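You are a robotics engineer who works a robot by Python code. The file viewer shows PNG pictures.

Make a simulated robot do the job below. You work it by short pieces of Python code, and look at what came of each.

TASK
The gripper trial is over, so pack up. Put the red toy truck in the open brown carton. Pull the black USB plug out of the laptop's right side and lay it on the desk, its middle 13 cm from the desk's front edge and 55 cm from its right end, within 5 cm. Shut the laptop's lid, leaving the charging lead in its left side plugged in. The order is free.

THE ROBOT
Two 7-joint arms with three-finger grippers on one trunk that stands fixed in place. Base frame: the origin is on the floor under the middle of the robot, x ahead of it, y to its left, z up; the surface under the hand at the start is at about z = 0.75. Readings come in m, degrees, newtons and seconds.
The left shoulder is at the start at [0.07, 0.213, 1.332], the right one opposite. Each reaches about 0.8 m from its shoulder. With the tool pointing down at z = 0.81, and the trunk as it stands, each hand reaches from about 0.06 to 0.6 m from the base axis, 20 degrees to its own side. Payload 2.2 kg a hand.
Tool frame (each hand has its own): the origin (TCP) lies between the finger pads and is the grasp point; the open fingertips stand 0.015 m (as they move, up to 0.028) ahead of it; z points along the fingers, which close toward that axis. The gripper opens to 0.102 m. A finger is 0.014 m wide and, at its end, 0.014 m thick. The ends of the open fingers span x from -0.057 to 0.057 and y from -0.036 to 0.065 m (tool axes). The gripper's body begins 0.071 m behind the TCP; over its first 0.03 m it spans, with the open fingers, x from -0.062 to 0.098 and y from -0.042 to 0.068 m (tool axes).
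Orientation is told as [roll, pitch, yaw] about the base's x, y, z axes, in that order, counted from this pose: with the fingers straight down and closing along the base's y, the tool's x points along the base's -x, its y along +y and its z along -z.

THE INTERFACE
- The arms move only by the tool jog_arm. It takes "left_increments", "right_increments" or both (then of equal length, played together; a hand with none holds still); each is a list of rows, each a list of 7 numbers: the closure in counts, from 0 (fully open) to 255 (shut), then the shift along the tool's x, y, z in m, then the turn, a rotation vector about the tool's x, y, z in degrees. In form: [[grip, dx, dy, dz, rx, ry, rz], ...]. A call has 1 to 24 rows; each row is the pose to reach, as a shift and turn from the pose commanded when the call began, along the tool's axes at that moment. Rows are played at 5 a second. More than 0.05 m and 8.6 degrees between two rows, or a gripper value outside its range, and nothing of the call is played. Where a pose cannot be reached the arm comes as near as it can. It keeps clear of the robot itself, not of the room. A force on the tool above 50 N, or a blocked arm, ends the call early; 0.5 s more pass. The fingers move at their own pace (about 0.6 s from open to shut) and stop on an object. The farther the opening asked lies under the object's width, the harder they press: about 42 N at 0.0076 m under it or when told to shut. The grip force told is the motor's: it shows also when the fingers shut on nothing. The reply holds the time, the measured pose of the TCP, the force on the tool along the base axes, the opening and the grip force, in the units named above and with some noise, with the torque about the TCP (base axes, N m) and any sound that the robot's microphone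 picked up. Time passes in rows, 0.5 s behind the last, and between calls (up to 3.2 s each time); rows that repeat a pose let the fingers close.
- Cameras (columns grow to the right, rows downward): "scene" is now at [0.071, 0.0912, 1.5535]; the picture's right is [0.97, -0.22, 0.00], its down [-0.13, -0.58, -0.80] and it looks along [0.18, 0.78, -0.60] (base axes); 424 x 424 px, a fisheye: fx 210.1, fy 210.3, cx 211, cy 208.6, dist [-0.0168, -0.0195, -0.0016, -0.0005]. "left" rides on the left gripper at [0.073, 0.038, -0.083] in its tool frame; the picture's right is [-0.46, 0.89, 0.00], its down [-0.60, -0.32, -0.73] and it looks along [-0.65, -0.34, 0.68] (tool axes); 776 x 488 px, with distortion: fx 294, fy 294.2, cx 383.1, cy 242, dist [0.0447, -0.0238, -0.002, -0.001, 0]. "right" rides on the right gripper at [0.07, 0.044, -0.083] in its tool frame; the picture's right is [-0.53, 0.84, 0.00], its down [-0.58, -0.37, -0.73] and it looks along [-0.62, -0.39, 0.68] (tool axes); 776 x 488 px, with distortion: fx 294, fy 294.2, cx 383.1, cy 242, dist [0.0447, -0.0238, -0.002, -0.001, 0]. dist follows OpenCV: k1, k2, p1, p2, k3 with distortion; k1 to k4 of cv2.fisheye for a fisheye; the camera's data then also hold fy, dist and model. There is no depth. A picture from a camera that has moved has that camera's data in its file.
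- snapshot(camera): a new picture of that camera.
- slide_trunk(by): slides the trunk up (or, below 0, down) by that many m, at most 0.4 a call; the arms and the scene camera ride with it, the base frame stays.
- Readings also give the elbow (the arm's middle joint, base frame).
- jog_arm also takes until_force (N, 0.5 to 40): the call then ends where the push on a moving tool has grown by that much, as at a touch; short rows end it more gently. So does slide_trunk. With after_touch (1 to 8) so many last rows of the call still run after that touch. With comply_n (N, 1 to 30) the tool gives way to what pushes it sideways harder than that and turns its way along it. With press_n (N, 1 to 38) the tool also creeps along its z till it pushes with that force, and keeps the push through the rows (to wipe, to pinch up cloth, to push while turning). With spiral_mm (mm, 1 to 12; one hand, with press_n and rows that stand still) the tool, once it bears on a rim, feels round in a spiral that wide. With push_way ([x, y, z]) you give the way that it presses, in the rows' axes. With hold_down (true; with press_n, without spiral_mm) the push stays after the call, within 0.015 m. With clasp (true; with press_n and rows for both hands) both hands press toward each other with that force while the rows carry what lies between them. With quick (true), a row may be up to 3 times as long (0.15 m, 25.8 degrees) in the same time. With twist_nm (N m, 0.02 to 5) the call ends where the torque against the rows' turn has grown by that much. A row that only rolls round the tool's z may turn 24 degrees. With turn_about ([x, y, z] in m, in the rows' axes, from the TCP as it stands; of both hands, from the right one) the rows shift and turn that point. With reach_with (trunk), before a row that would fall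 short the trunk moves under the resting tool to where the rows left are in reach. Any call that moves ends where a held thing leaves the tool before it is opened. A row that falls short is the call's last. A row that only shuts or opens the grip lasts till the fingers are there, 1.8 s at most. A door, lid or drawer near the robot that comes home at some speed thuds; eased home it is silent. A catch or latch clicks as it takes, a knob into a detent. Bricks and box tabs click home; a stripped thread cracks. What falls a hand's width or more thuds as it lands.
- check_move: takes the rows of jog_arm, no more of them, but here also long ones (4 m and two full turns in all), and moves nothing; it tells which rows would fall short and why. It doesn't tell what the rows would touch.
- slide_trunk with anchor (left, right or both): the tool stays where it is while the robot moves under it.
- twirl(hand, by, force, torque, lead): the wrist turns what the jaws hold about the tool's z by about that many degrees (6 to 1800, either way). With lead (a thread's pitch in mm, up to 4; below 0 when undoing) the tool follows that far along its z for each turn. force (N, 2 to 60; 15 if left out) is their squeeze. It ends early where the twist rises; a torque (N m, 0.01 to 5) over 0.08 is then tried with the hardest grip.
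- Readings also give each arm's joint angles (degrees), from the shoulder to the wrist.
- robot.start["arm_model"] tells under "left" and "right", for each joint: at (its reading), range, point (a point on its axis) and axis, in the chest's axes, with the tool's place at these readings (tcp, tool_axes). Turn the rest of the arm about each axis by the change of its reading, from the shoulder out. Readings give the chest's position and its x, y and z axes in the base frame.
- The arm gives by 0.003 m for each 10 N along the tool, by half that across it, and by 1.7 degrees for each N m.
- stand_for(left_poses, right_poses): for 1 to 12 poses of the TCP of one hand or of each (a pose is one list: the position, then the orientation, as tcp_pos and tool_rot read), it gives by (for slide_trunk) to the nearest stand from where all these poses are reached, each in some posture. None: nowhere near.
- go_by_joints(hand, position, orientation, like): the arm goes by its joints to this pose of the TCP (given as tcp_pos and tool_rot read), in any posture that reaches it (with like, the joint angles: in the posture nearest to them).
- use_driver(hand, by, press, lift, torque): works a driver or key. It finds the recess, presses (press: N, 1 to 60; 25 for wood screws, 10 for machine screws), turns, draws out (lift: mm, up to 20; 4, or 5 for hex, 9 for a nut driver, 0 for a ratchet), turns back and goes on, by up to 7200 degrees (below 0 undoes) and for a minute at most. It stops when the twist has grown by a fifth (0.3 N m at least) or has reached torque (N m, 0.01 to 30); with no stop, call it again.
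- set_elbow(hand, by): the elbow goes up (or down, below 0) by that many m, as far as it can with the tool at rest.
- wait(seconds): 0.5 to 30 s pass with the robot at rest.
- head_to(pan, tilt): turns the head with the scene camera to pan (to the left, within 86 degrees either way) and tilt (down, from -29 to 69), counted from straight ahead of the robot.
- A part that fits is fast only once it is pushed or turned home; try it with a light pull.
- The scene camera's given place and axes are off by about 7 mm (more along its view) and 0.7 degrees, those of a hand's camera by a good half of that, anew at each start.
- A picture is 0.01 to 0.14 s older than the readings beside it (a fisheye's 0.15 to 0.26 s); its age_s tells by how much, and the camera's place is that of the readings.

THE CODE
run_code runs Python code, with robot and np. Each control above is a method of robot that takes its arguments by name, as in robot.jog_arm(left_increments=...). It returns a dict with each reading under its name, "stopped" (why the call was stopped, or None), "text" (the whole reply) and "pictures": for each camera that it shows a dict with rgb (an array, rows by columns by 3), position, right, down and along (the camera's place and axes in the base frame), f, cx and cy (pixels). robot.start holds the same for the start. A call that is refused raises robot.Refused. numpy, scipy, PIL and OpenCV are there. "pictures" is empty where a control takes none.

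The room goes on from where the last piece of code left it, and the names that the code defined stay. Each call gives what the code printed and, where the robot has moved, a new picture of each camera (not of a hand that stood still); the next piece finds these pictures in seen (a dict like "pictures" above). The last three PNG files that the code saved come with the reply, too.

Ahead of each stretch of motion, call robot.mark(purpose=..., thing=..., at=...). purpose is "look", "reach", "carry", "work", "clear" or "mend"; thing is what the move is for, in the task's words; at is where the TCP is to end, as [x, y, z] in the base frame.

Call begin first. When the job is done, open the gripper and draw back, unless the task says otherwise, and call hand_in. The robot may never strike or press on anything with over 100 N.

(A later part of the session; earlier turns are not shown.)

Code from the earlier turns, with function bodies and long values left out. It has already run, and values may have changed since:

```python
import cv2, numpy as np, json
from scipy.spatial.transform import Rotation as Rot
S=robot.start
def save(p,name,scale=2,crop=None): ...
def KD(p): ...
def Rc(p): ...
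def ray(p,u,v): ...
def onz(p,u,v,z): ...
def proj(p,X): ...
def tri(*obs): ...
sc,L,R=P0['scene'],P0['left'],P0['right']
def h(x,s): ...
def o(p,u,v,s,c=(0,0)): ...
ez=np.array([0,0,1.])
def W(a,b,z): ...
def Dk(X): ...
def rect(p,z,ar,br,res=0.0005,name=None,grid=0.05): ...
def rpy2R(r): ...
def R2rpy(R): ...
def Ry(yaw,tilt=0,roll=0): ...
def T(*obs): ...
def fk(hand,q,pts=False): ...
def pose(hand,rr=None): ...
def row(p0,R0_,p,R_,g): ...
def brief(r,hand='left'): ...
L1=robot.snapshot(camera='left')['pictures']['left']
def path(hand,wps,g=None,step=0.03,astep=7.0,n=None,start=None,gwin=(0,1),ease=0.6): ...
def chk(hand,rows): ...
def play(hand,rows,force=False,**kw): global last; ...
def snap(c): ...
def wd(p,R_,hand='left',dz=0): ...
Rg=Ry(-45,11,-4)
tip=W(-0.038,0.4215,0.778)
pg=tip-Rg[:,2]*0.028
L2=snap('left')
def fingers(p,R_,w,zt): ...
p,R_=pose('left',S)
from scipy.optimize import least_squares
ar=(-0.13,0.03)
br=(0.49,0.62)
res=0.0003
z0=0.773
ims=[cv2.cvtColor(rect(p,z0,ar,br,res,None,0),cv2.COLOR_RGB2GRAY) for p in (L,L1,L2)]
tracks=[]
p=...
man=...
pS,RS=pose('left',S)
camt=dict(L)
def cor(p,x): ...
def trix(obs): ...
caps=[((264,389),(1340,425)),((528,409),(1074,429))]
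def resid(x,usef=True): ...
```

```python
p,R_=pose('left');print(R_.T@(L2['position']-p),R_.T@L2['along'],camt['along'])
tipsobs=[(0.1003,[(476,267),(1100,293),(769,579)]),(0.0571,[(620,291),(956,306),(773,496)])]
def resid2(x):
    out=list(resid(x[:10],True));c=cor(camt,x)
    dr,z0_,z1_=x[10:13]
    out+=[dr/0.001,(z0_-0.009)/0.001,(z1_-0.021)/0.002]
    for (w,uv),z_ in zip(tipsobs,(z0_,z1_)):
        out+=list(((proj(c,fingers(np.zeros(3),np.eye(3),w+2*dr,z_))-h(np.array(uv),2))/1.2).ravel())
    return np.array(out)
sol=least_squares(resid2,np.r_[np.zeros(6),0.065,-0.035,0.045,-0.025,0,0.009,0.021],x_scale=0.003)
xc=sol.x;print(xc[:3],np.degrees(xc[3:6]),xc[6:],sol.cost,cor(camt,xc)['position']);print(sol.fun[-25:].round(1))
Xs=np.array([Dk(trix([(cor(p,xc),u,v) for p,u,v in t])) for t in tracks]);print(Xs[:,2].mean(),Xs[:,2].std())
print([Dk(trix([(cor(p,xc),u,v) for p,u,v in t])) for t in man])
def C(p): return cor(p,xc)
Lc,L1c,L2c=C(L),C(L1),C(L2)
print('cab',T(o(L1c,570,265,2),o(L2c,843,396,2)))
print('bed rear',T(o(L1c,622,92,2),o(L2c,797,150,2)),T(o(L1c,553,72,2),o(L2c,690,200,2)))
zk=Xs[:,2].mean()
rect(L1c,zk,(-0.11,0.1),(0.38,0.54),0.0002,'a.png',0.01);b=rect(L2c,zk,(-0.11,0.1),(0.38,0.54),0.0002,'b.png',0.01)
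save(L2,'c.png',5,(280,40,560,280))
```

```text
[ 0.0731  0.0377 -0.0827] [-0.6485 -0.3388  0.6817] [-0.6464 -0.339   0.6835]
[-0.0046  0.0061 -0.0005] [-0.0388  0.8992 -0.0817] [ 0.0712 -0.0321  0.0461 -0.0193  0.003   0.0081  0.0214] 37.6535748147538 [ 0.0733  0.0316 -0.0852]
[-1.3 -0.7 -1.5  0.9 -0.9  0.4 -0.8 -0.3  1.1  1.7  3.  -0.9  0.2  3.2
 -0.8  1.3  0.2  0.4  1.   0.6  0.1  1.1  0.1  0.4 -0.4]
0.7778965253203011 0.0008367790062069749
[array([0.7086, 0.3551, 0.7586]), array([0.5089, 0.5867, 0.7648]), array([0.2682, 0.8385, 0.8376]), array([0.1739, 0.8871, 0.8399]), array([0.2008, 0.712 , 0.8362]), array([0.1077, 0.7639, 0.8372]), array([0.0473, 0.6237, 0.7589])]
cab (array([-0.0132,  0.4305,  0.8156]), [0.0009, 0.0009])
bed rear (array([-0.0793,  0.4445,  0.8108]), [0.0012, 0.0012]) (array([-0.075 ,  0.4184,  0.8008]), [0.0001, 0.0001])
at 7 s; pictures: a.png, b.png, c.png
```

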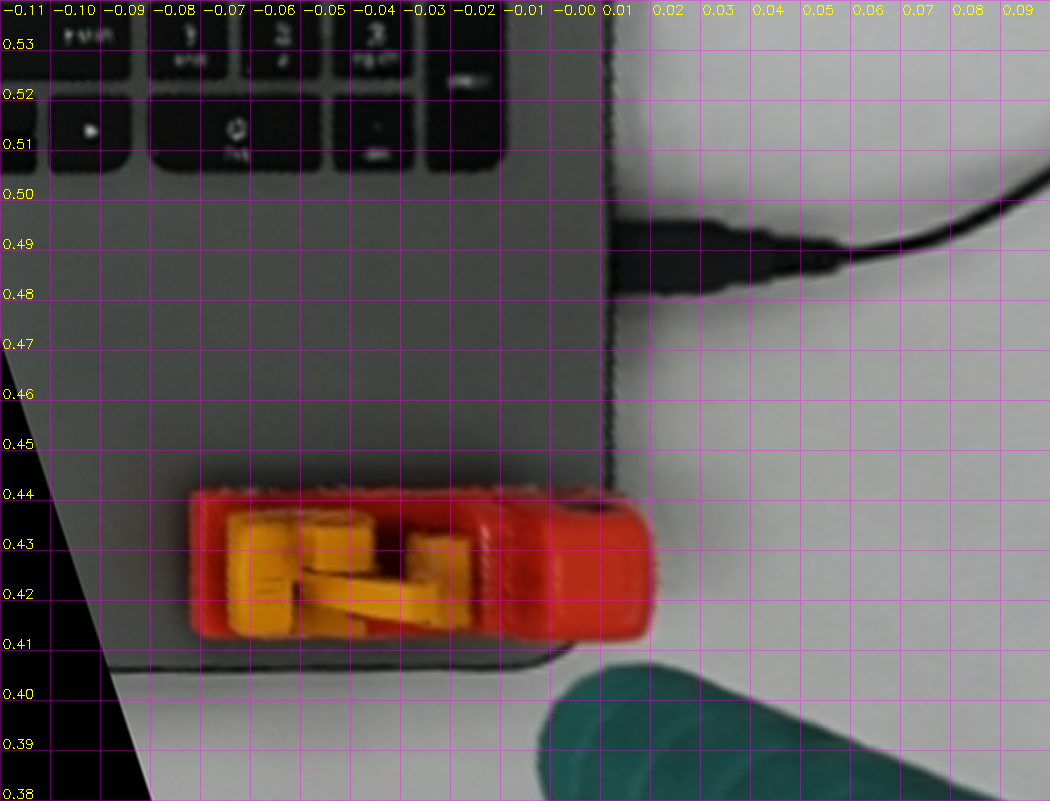

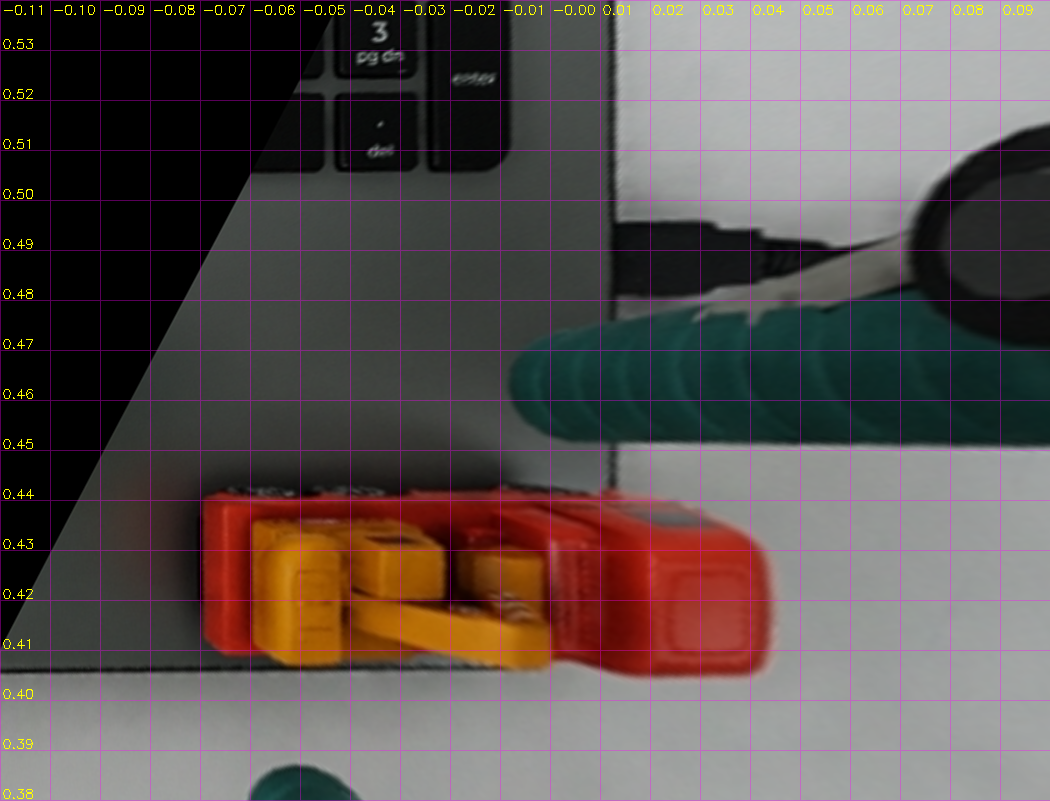

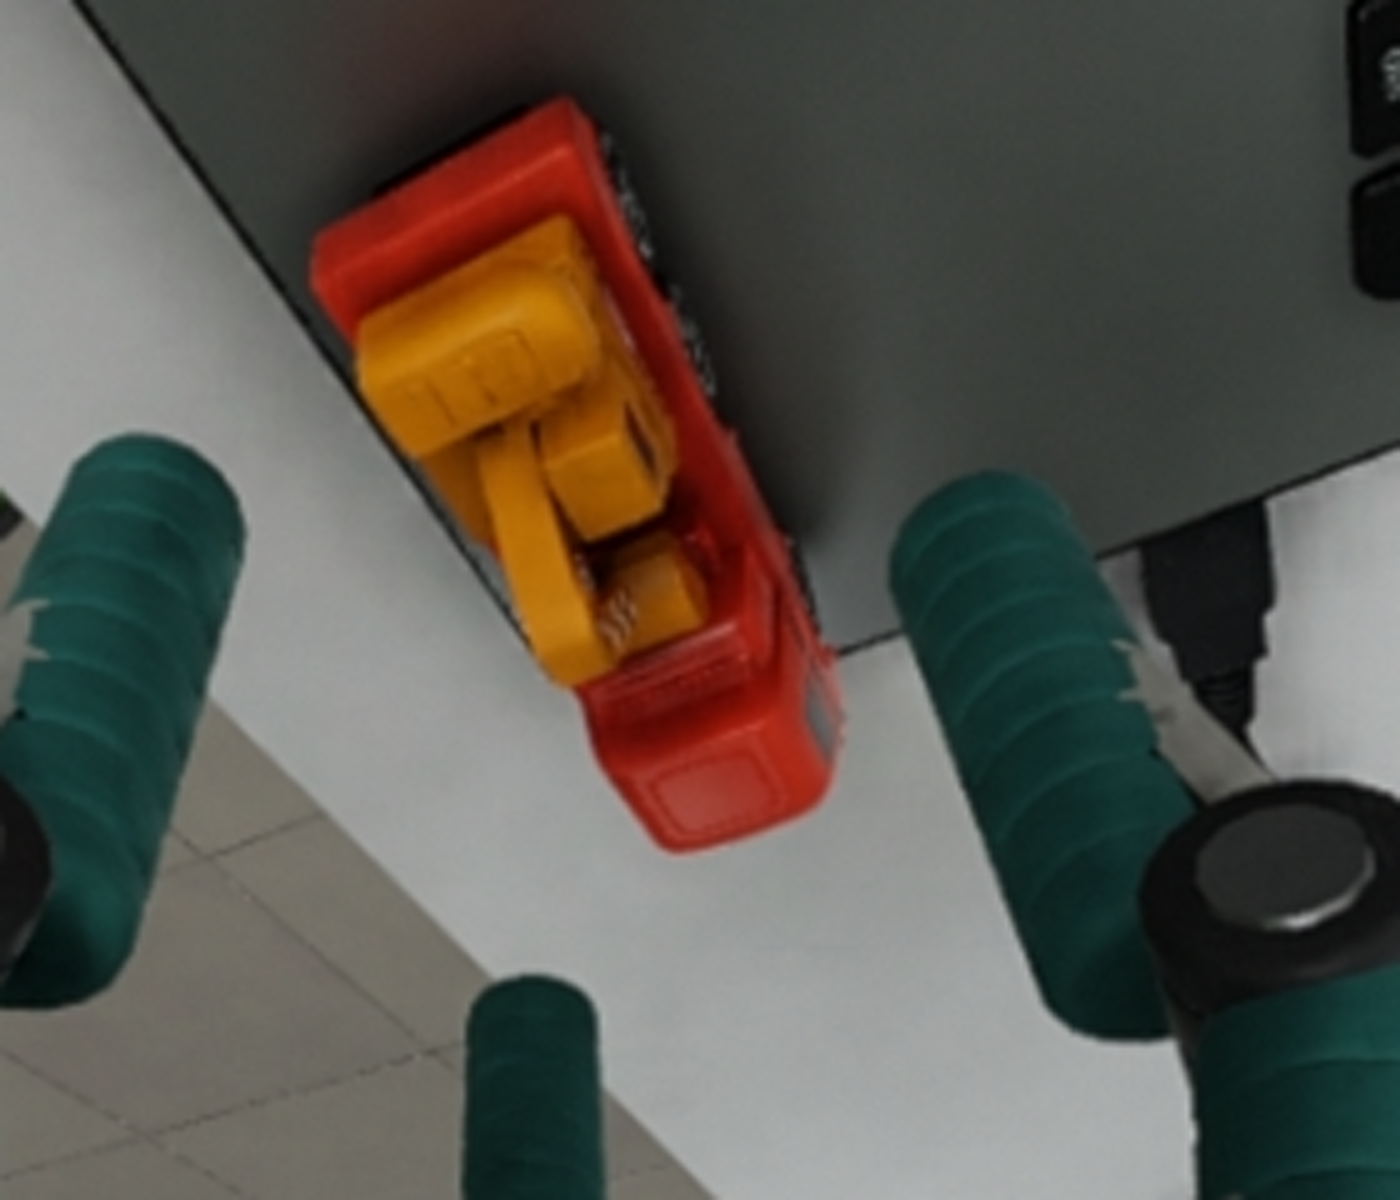

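```python
p,R_=pose('left')
camt=dict(L2);camt['position']=R_.T@(L2['position']-p)
for k in ('right','down','along'): camt[k]=R_.T@L2[k]
print(L['position'],pS+RS@camt['position'],L1['position'],L['along'],L1['along'])
L['position']=pS+RS@camt['position']
for k in ('right','down','along'): L[k]=RS@camt[k]
sol=least_squares(resid2,np.r_[np.zeros(6),0.065,-0.035,0.045,-0.025,0,0.009,0.021],x_scale=0.003)
xc=sol.x;print(xc[:3],np.degrees(xc[3:6]),xc[6:],sol.cost,cor(camt,xc)['position']);print(sol.fun[-25:].round(1))
Xs=np.array([Dk(trix([(cor(p,xc),u,v) for p,u,v in t])) for t in tracks]);print(Xs[:,2].mean(),Xs[:,2].std())
print([Dk(trix([(cor(p,xc),u,v) for p,u,v in t])) for t in man])
Lc,L1c,L2c=C(L),C(L1),C(L2)
print('cab',T(o(L1c,570,265,2),o(L2c,843,396,2)))
zk=Xs[:,2].mean()
rect(L1c,zk+0.013,(-0.11,0.1),(0.38,0.54),0.0002,'a.png',0.01);b=rect(L2c,zk+0.013,(-0.11,0.1),(0.38,0.54),0.0002,'b.png',0.01)
```

```text
[0.2243 0.4437 1.2471] [0.2257 0.4439 1.2495] [0.2242 0.4451 1.0477] [ 0.6476 -0.339  -0.6824] [ 0.6482 -0.3395 -0.6815]
[-0.0045  0.0046  0.0044] [ 0.578   0.4809 -0.4752] [ 0.0682 -0.0318  0.0443 -0.0193  0.0011  0.0076  0.0203] 57.77746016504023 [ 0.0696  0.0308 -0.0831]
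[-1.1 -1.8 -1.3  2.  -1.3 -0.2 -1.2  0.3  1.1  2.   1.1 -1.4 -0.3  2.8
 -2.1  2.2 -0.6  0.6  1.7  1.8  0.3  0.3  0.5  0.7 -0.5]
0.7667134012183457 0.0020295253696929615
[array([0.7333, 0.3479, 0.7391]), array([0.5224, 0.5855, 0.7482]), array([0.2787, 0.8442, 0.8204]), array([0.1825, 0.8942, 0.8228]), array([0.2087, 0.7143, 0.8218]), array([0.1139, 0.7675, 0.8227]), array([0.0487, 0.6215, 0.751 ])]
cab (array([-0.0125,  0.4284,  0.8107]), [0.0007, 0.0007])
at 7 s; pictures: a.png, b.png
```

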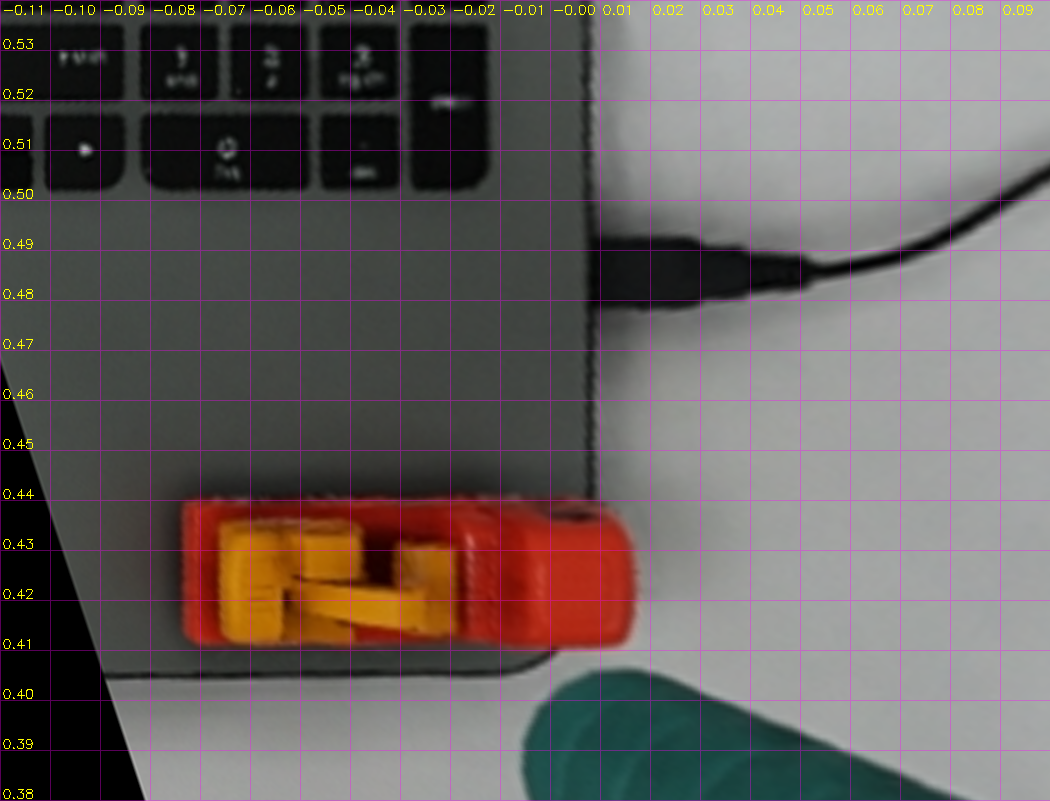

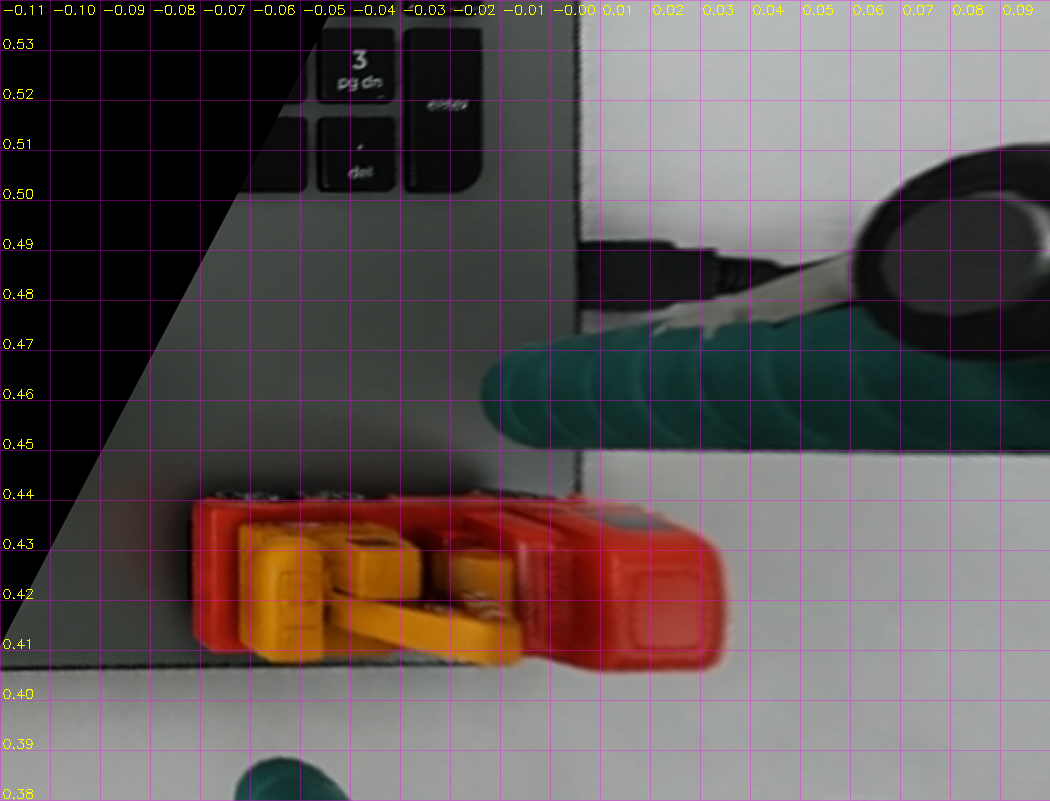

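```python
L['position']=np.array([0.2243,0.4437,1.2471]);L['right']=np.array([0.4639,0.8859,0.0002]);L['down']=np.array([0.6044,-0.3167,0.731]);L['along']=np.array([0.6476,-0.339,-0.6824])
sol=least_squares(resid2,np.r_[np.zeros(6),0.065,-0.035,0.045,-0.025,0,0.009,0.021],x_scale=0.003)
xc=sol.x;print(xc[:3],np.degrees(xc[3:6]),xc[6:],sol.cost)
Xs=np.array([Dk(trix([(cor(p,xc),u,v) for p,u,v in t])) for t in tracks]);print(Xs[:,2].mean(),Xs[:,2].std())
print([Dk(trix([(cor(p,xc),u,v) for p,u,v in t])) for t in man])
Lc,L1c,L2c=C(L),C(L1),C(L2)
tip=W(-0.036,0.4212,0.7805)
pg=tip-Rg[:,2]*0.028
robot.mark(purpose='reach',thing='red toy truck',at=list(pg))
play('left',path('left',[(pg,Rg)],n=6),until_force=3)
L3=snap('left');save(L3,'a.png',2)
```

```text
[-0.0058  0.0031  0.0019] [-0.0315  1.0028 -0.1771] [ 0.0703 -0.0315  0.0455 -0.0188  0.0023  0.0082  0.0211] 32.043155567564185
0.7740991639963769 0.0007799138293532283
[array([0.7093, 0.3559, 0.7545]), array([0.5091, 0.5872, 0.7606]), array([0.2673, 0.8383, 0.8337]), array([0.1729, 0.8867, 0.836 ]), array([0.2003, 0.7116, 0.8323]), array([0.107 , 0.7633, 0.8333]), array([0.0471, 0.6231, 0.7547])]
6 rows t 9.4 stopped None | desk [-0.0407  0.4234  0.8091] rot [-4.2, -11.1, -44.9] F(desk) [0.8 0.3 0.1] T [0.02, 0.01, 0.01] w 0.0571 gf 0.0 q [26.1, 101.7, -61.6, 137.5, 75.8, -47.9, -4.2] elbow [-0.3148  0.4084  1.1712] chest [-0.0001, 0.0001, 1.131]
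   >> left joints allow a turn about the tool's z of: [170.0, -170.0]
at 9 s; pictures: scene, left, a.png
```

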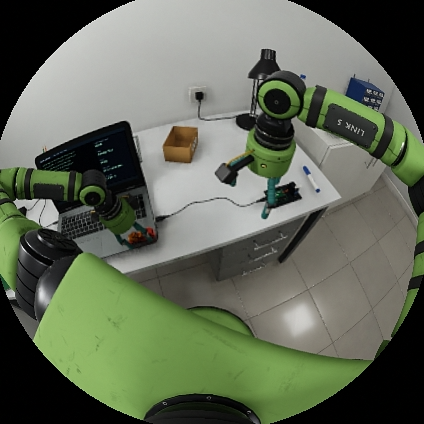

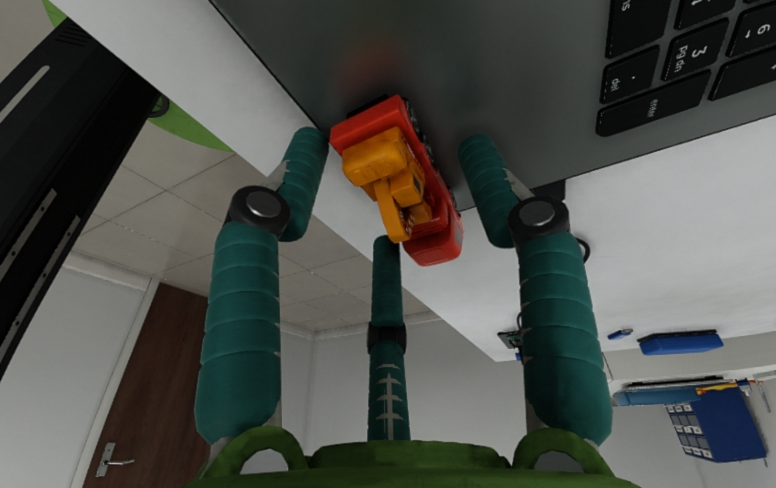

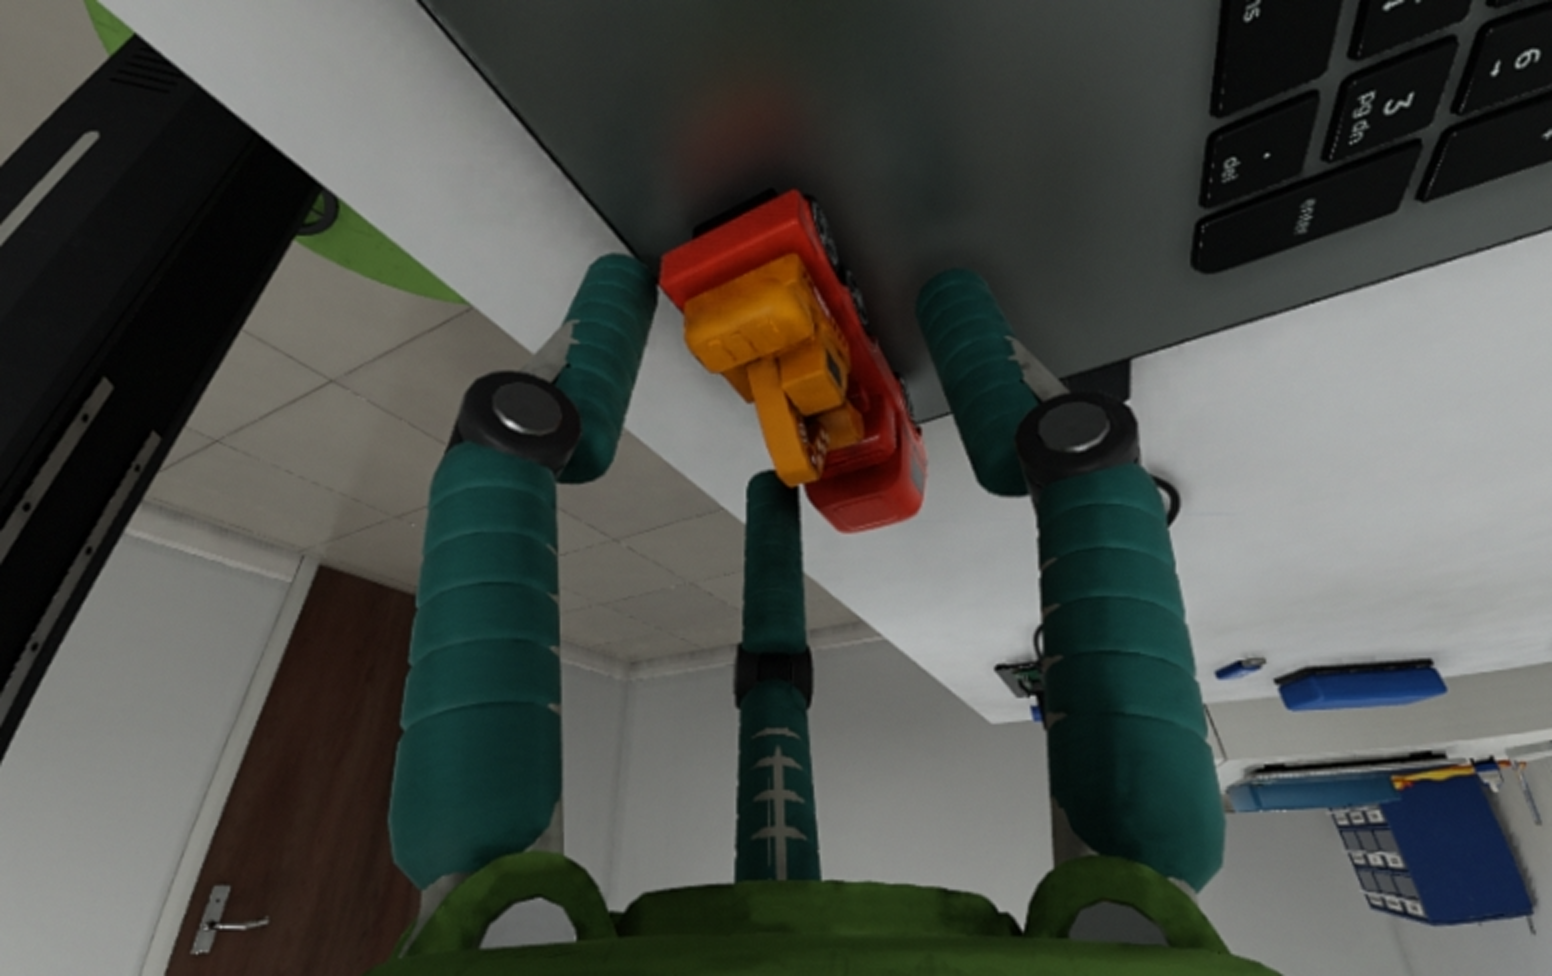

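```python
L3c=C(L3)
print('dot',T(o(L2c,1142,98,2),o(L3c,1267,155,2)),'3',T(o(L2c,1241,53,2),o(L3c,1398,104,2)),'enter',T(o(L2c,1185,149,2),o(L3c,1305,216,2)))
print('bed rear top R',T(o(L2c,790,144,2),o(L3c,799,224,2)),'rear bottom R',T(o(L2c,786,119,2),o(L3c,795,190,2)),'rear top L',T(o(L2c,690,199,2),o(L3c,668,283,2)))
p,R_=pose('left');print(R_.T@(L3['position']-p))
print(Dk(fingers(p,R_,0.0571,0.027)))
```

```text
dot (array([-0.0359,  0.5132,  0.776 ]), [0.0003, 0.0003]) 3 (array([-0.034 ,  0.5332,  0.7736]), [0.0, 0.0]) enter (array([-0.0148,  0.5242,  0.7729]), [0.0001, 0.0001])
bed rear top R (array([-0.0705,  0.4403,  0.7874]), [0.0, 0.0]) rear bottom R (array([-0.0731,  0.441 ,  0.7824]), [0.0002, 0.0002]) rear top L (array([-0.0675,  0.4119,  0.7823]), [0.0, 0.0])
[ 0.0743  0.0383 -0.0824]
[[-0.066   0.4037  0.778 ]
 [-0.0351  0.4569  0.7801]
 [-0.0056  0.4038  0.7899]]
at 9 s; pictures: none, as the robot has not moved
```

```python
p,R_=pose('left');pg2=p+W(0.001,-0.0005,-0.0033)
robot.mark(purpose='reach',thing='red toy truck',at=list(pg2))
play('left',[row(p,R_,pg2,R_,g) for g in (120,140,155,168)])
L4=snap('left');save(L4,'a.png',3,(200,40,600,340))
```

```text
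4 rows t 11.0 stopped None | desk [-0.0408  0.4238  0.8076] rot [-4.2, -11.1, -44.9] F(desk) [-0.9  0.1 -0.6] T [-0.02, 0.02, -0.02] w 0.0363 gf 21.5 q [25.8, 101.1, -61.7, 137.3, 75.0, -48.0, -3.7] elbow [-0.3164  0.4111  1.1685] chest [-0.0002, 0.0001, 1.131]
   >> left joints allow a turn about the tool's z of: [170.0, -170.0]
at 11 s; pictures: scene, left, a.png
```

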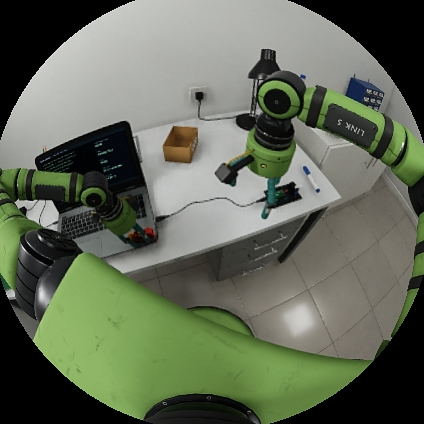

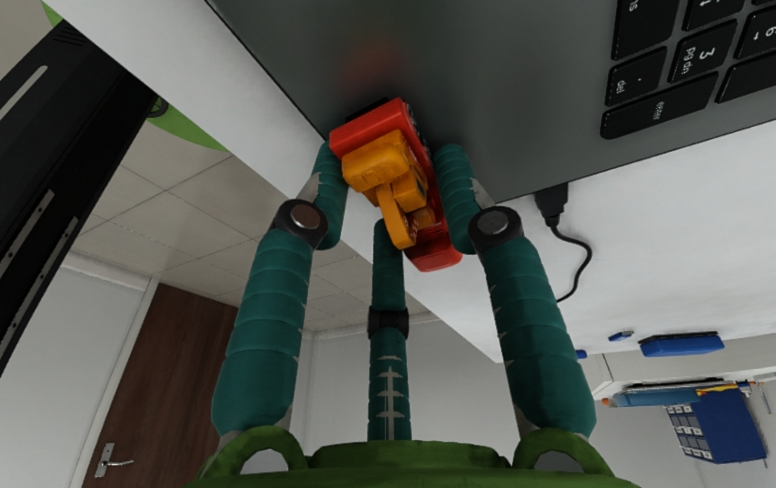

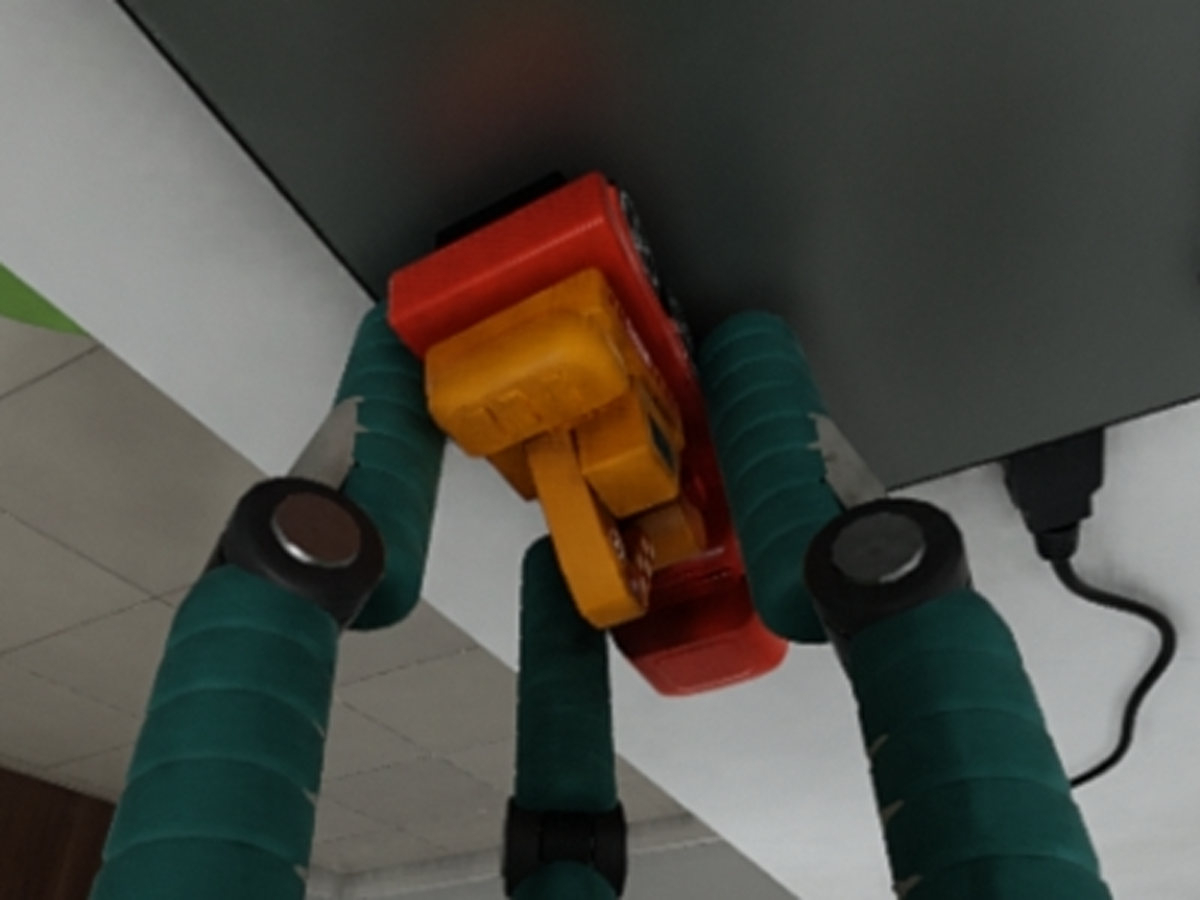

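```python
cn=W(0.1537,0.7375,0);cax=W(0.469,0.883,0)
Rp=Ry(17,27,-4)
pc=cn+cax*0.074+np.array([0,0,0.897])-np.cross(ez,cax)*0.005
print(Dk(pc),wd(pc,Rp))
robot.mark(purpose='carry',thing='red toy truck',at=list(pc-[0,0,0.10]))
rows=path('left',[(W(-0.03,0.432,0.845),Ry(-42,11,-4)),(W(0.04,0.50,0.888),Ry(-24,13,-4)),(W(0.14,0.66,0.905),Ry(2,20,-4)),(pc,Rp)],g=175,gwin=(0,0.05),step=0.03)
play('left',rows)
L5=snap('left');save(L5,'a.png',2);s3=snap('scene');save(s3,'b.png',6,(90,50,260,220))
```

```text
[0.1928 0.8005 0.897 ] 0.5744
20 rows t 15.6 stopped None | desk [0.1934 0.7971 0.8984] rot [-4.1, -27.2, 17.0] F(desk) [-0.3 -1.1 -0.8] T [0.0, 0.03, 0.0] w 0.0363 gf 31.9 q [73.1, 33.1, -46.8, 34.6, 53.0, -68.6, 10.2] elbow [-0.0253  0.4882  1.0746] chest [-0.0003, 0.0003, 1.1321]
   >> left joints allow a turn about the tool's z of: [180.0, -170.0]
at 16 s; pictures: scene, left, a.png, b.png
```

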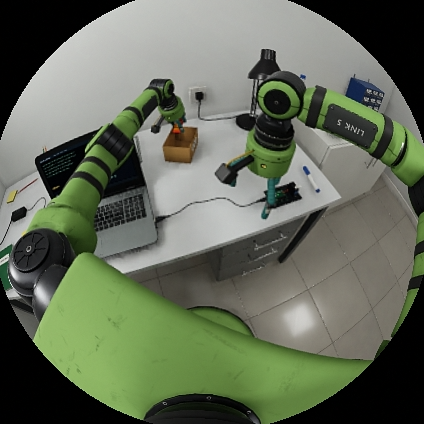

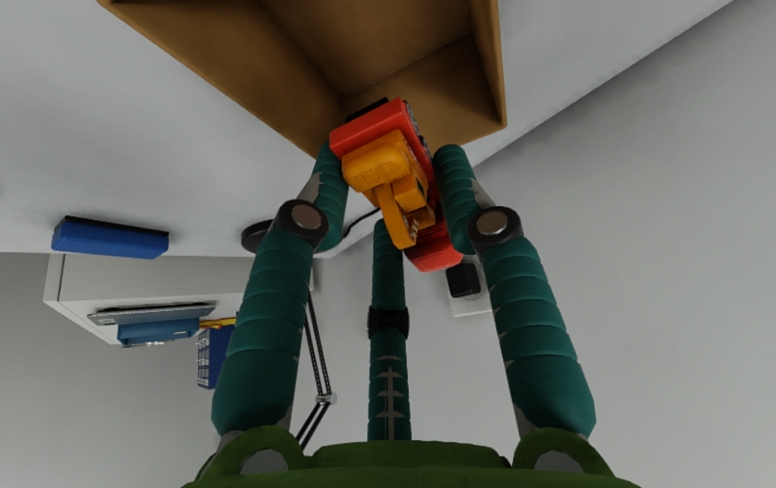

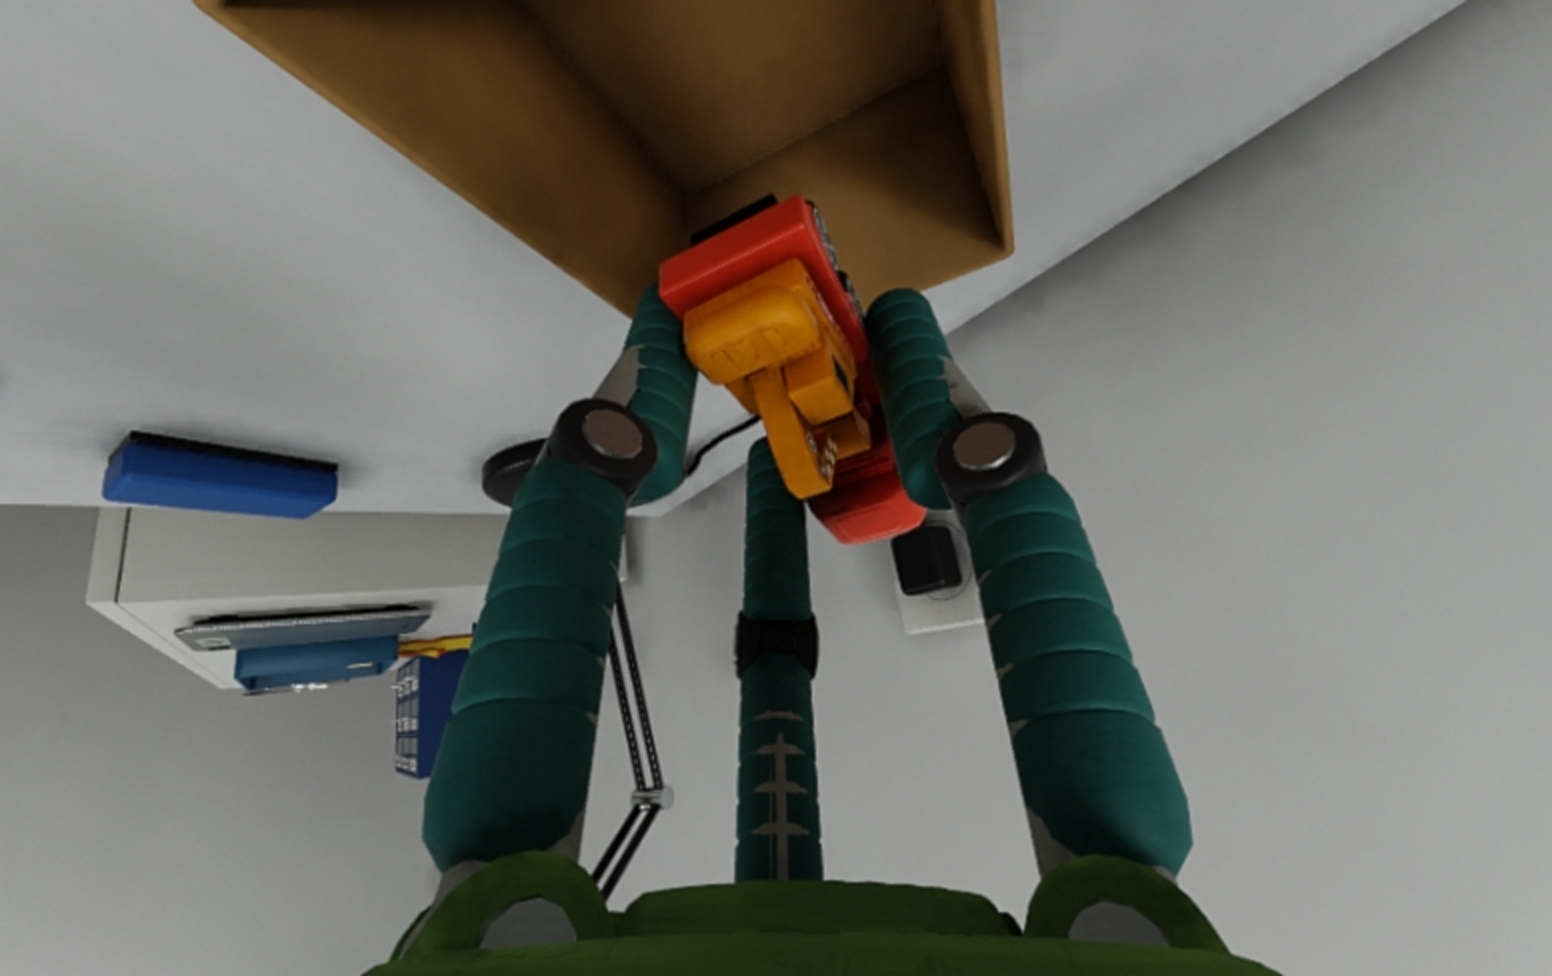

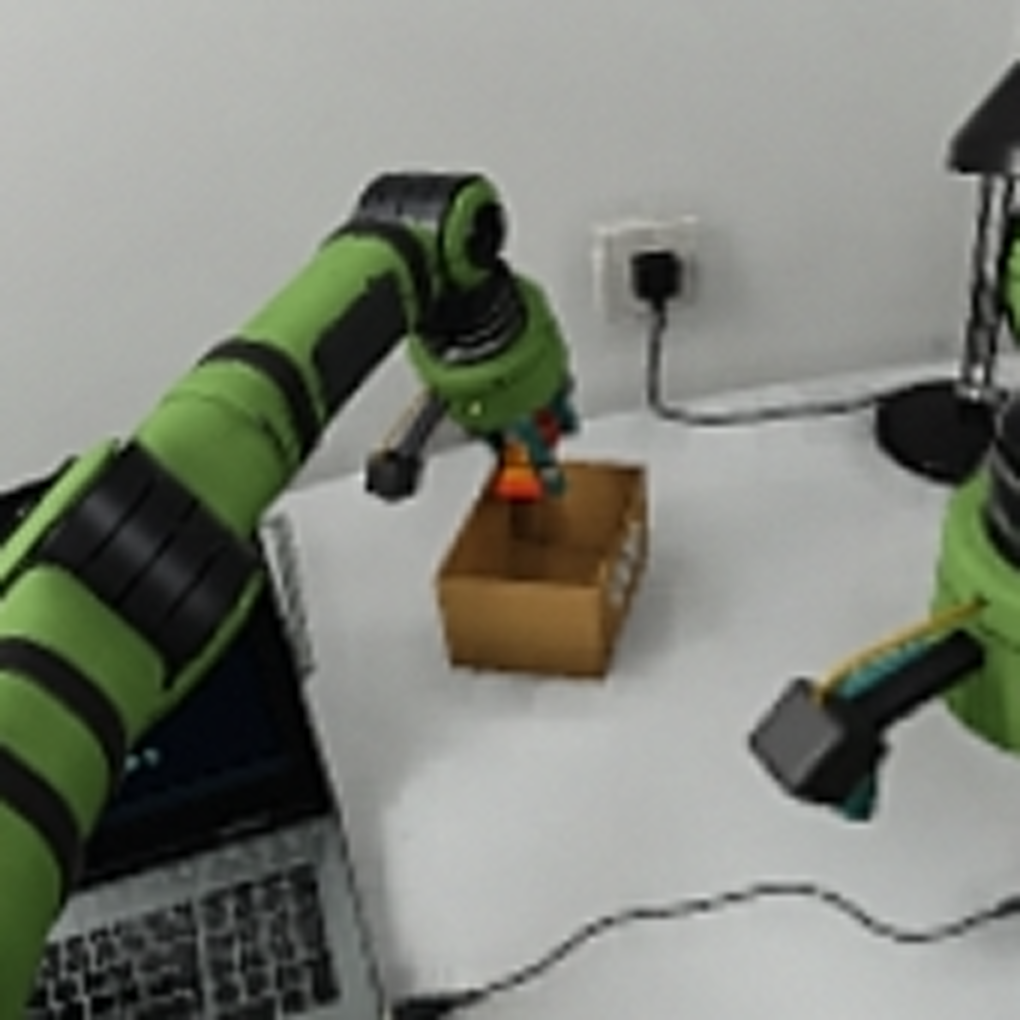

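```python
L5c=C(L5)
print('C',T(o(Lc,1055,479,2),o(L1c,1140,663,2),o(L5c,1015,253,2)),'A',T(o(Lc,886,458,2),o(L1c,923,642,2),o(L5c,192,0,2)))
p,R_=pose('left');lat=np.cross(ez,cax)
def Ck(X): X=np.array(X)-cn; return np.array([X@cax,X@lat,X[...,2]]).T
for z in (0.828,0.834):
    print(z,Ck(onz(*o(L5c,1015,253,2),z)),Ck(onz(*o(L5c,192,0,2),z)),Ck(onz(*o(L5c,630,318,2),z)),Ck(onz(*o(L5c,998,0,2),z)))
print('floor',Ck(onz(*o(L5c,686,195,2),0.756)),Ck(onz(*o(L5c,945,64,2),0.756)))
print('tcp',Ck(p),'cam',Ck(L5c['position']))
pG,RG=W(-0.0408,0.4238,0.8076),rpy2R([-4.2,-11.1,-44.9])
tk=np.array([RG.T@(W(a,b,z)-pG) for a,b,z in [(-0.074,0.427,0.778),(-0.06,0.427,0.773),(0.008,0.427,0.777),(0.008,0.427,0.79)]])
print(Ck(p+tk@R_.T))
print(Ck(p+np.array([[0.043,0,-0.071],[0.042,-0.02,-0.066],[0.04,-0.02,-0.045],[0,0.05,-0.066]])@R_.T))
```

```text
C (array([0.1797, 0.8939, 0.8299]), [0.002, 0.0021, 0.0022]) A (array([0.1986, 0.7099, 0.8347]), [0.0008, 0.0011, 0.0016])
0.828 [0.1514 0.0486 0.828 ] [-0.0013 -0.0604  0.828 ] [ 0.1038 -0.062   0.828 ] [0.0678 0.0499 0.828 ]
0.834 [0.1412 0.0475 0.834 ] [-0.0029 -0.0554  0.834 ] [ 0.0964 -0.0568  0.834 ] [0.0623 0.0488 0.834 ]
floor [ 0.1417 -0.0555  0.756 ] [0.145  0.0453 0.756 ]
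tcp [ 0.0713 -0.0071  0.8984] cam [-0.0296  0.0302  0.9352]
[[ 0.0476 -0.0038  0.8608]
 [ 0.0624 -0.0038  0.8598]
 [ 0.1266 -0.0039  0.8825]
 [ 0.123  -0.0039  0.895 ]]
[[ 0.0007 -0.002   0.9417]
 [ 0.0032 -0.0223  0.939 ]
 [ 0.0145 -0.0238  0.9213]
 [ 0.0428  0.0475  0.9538]]
at 16 s; pictures: none, as the robot has not moved
```

```python
pc2=p+cax*0.008+np.array([0,0,-0.02]);Rp2=Ry(17,28,-4)
print(wd(p,R_),wd(pc2,Rp2))
robot.mark(purpose='carry',thing='red toy truck',at=[pc2[0],pc2[1],0.798])
play('left',path('left',[(pc2,Rp2)],n=3))
p,R_=pose('left');print(Ck(p))
if Ck(p)[0]>0.076:
    last=robot.slide_trunk(by=float(0.799-p[2]),until_force=2.5);brief(last)
L6=snap('left');s3=snap('scene');save(s3,'b.png',6,(90,40,260,210))
```

```text
0.571 0.5783
3 rows t 16.5 stopped None | desk [0.1962 0.8055 0.8771] rot [-3.8, -28.2, 16.8] F(desk) [0.5 0.2 0.1] T [-0.01, -0.01, -0.01] w 0.0363 gf 32.2 q [74.0, 29.4, -46.4, 25.1, 53.0, -63.0, 5.5] elbow [-0.0048  0.4818  1.0764] chest [-0.0004, 0.0004, 1.1321]
   >> left joints allow a turn about the tool's z of: [180.0, -170.0]
[ 0.08   -0.0057  0.8771]
t 22.1 stopped None | desk [0.1969 0.8055 0.7999] rot [-3.8, -28.2, 16.8] F(desk) [ 0.3 -0.7  0. ] T [0.01, -0.01, -0.04] w 0.0359 gf 31.8 q [74.7, 29.4, -48.4, 24.2, 54.8, -62.3, 5.4] elbow [-0.0012  0.4832  0.9958] chest [-0.0013, 0.0001, 1.0536]
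at 22 s; pictures: scene, right, left, b.png
```

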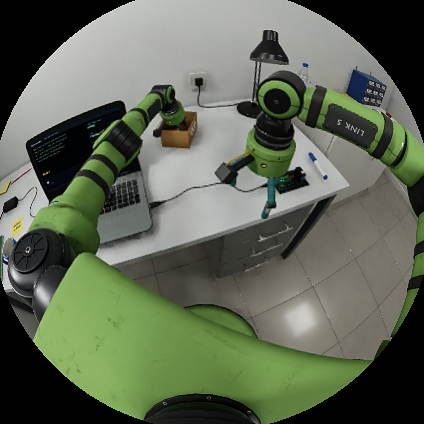

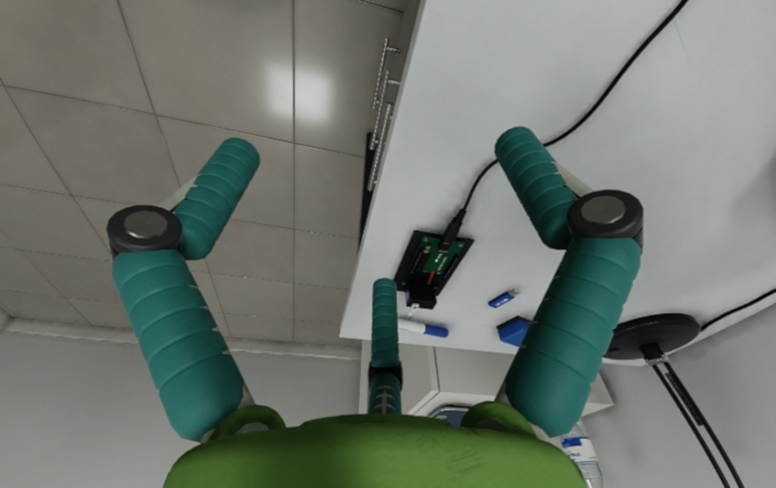

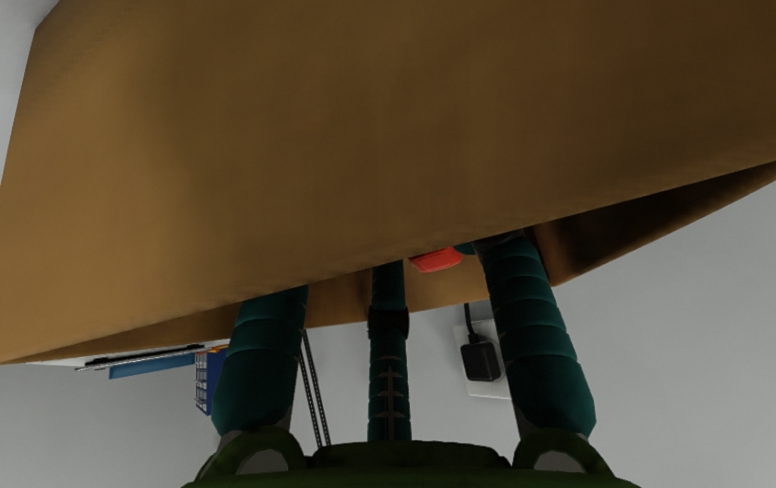

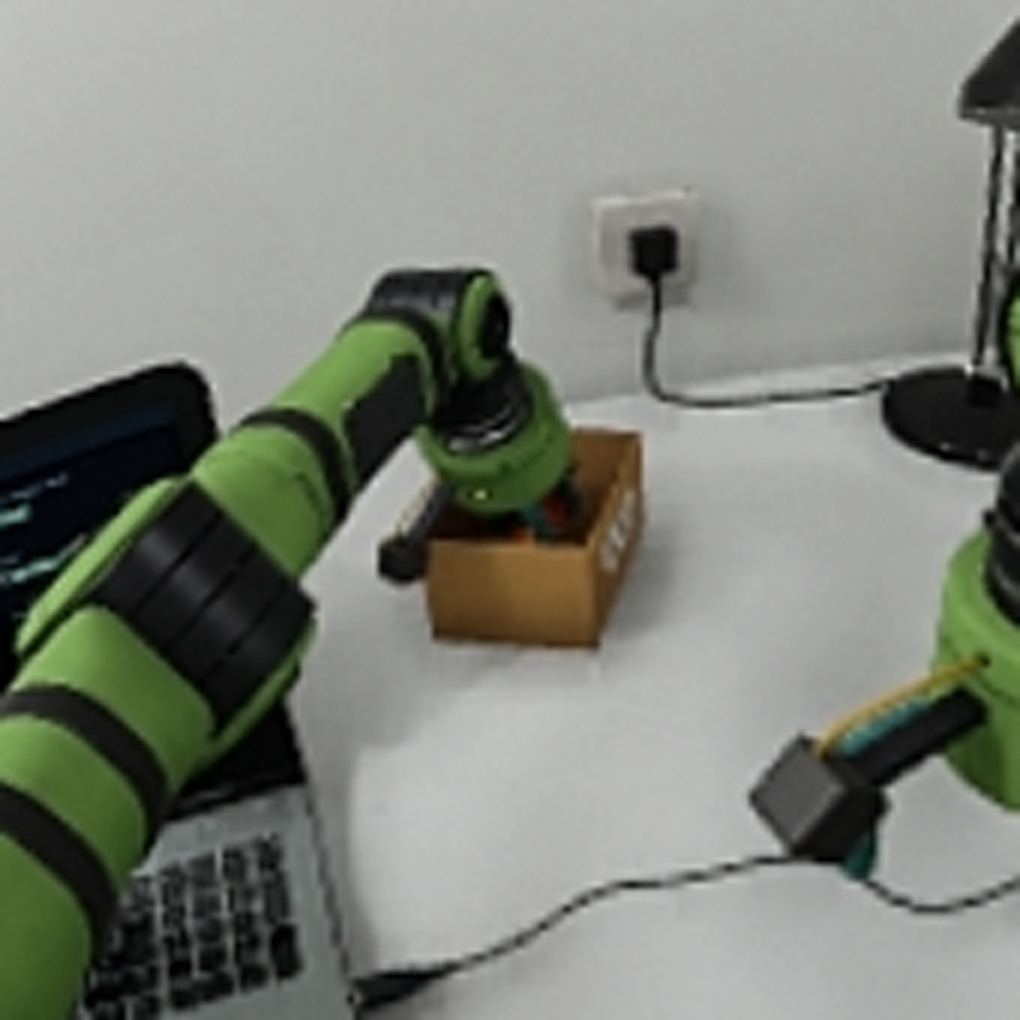

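```python
p,R_=pose('left')
robot.mark(purpose='carry',thing='red toy truck',at=list(p-[0,0,0.007]))
play('left',path('left',[(p-[0,0,0.007],R_)],n=4,ease=0),until_force=2)
p,R_=pose('left')
robot.mark(purpose='clear',thing='red toy truck',at=list(p+[0,0,0.10]))
play('left',[row(p,R_,p,R_,g) for g in (158,145,128)])
L7=snap('left')
```

```text
4 rows t 23.6 stopped stopped in row 4 (left hand): the force on the tool changed by as much as was asked; the commanded pose now lies on the row's line, as far along as the tool got | desk [0.1964 0.8051 0.7937] rot [-3.8, -28.1, 16.9] F(desk) [ 0.  -0.1  0.3] T [0.0, 0.02, -0.01] w 0.0359 gf 32.4 q [74.0, 29.4, -48.3, 24.4, 54.6, -61.9, 5.5] elbow [-0.0043  0.4823  0.9971] chest [-0.0012, 0.0001, 1.0536]
   >> left joints allow a turn about the tool's z of: [180.0, -170.0]
   >> stopped in row 4 (left hand): the force on the tool changed by as much as was asked; the commanded pose now lies on the row's line, as far along as the tool got
3 rows t 25.0 stopped None | desk [0.1963 0.8051 0.7936] rot [-3.9, -28.1, 16.9] F(desk) [ 0.4 -0.5 -0.3] T [0.04, -0.02, 0.0] w 0.0484 gf 0.0 q [74.0, 29.4, -48.3, 24.4, 54.7, -61.9, 5.5] elbow [-0.0043  0.4823  0.9971] chest [-0.0012, 0.0001, 1.0536]
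   >> left joints allow a turn about the tool's z of: [180.0, -170.0]
at 25 s; pictures: scene, left
```

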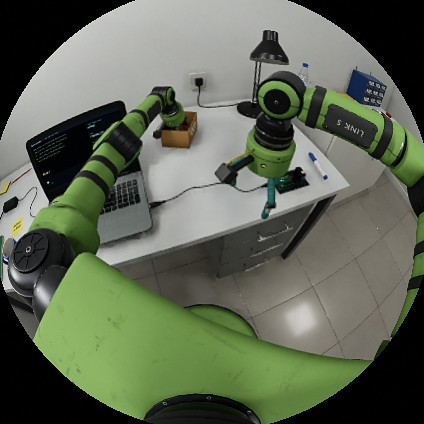

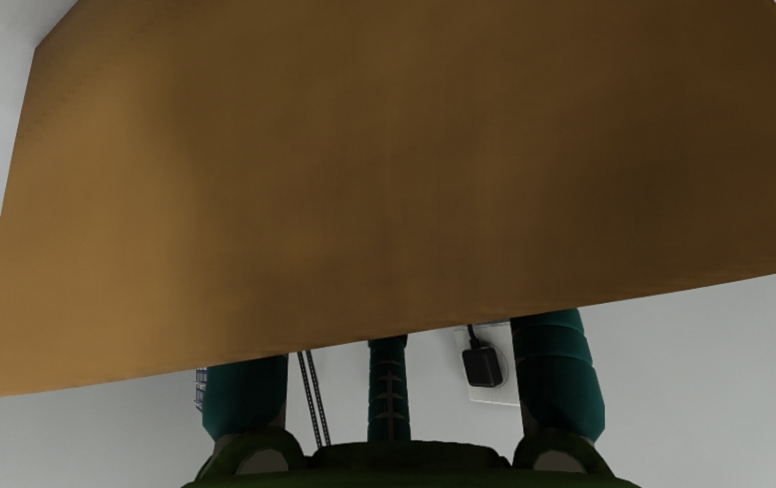

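```python
p,R_=pose('left')
e=p-cax*0.035+[0,0,0.112]
robot.mark(purpose='clear',thing='red toy truck',at=list(e))
play('left',path('left',[(p+[0,0,0.03]-cax*0.001,R_),(p+[0,0,0.075]-cax*0.012,Ry(17,24,-3)),(e,Ry(15,15,0))]))
L8=snap('left');save(L8,'a.png',2)
save(L4,'b.png',10,(510,160,610,260));save(L1,'c.png',14,(320,140,380,200))
```

```text
left hand would fall short: row 5 (row 5: the arm is stretched; short by 0.006 m and 2.0 degrees; the last pose is in reach with the trunk moved by 0.05 m; with reach_with the robot looks for a place from which the rows are in reach)
Traceback (most recent call last):
  File "code24", line 5, in <module>
    play('left',path('left',[(p+[0,0,0.03]-cax*0.001,R_),(p+[0,0,0.075]-cax*0.012,Ry(17,24,-3)),(e,Ry(15,15,0))]))
    ~~~~^^^^^^^^^^^^^^^^^^^^^^^^^^^^^^^^^^^^^^^^^^^^^^^^^^^^^^^^^^^^^^^^^^^^^^^^^^^^^^^^^^^^^^^^^^^^^^^^^^^^^^^^^^
  File "code10", line 27, in play
    if not force: raise Exception('not in reach')
                  ^^^^^^^^^^^^^^^^^^^^^^^^^^^^^^^
Exception: not in reach
at 25 s; pictures: scene
```

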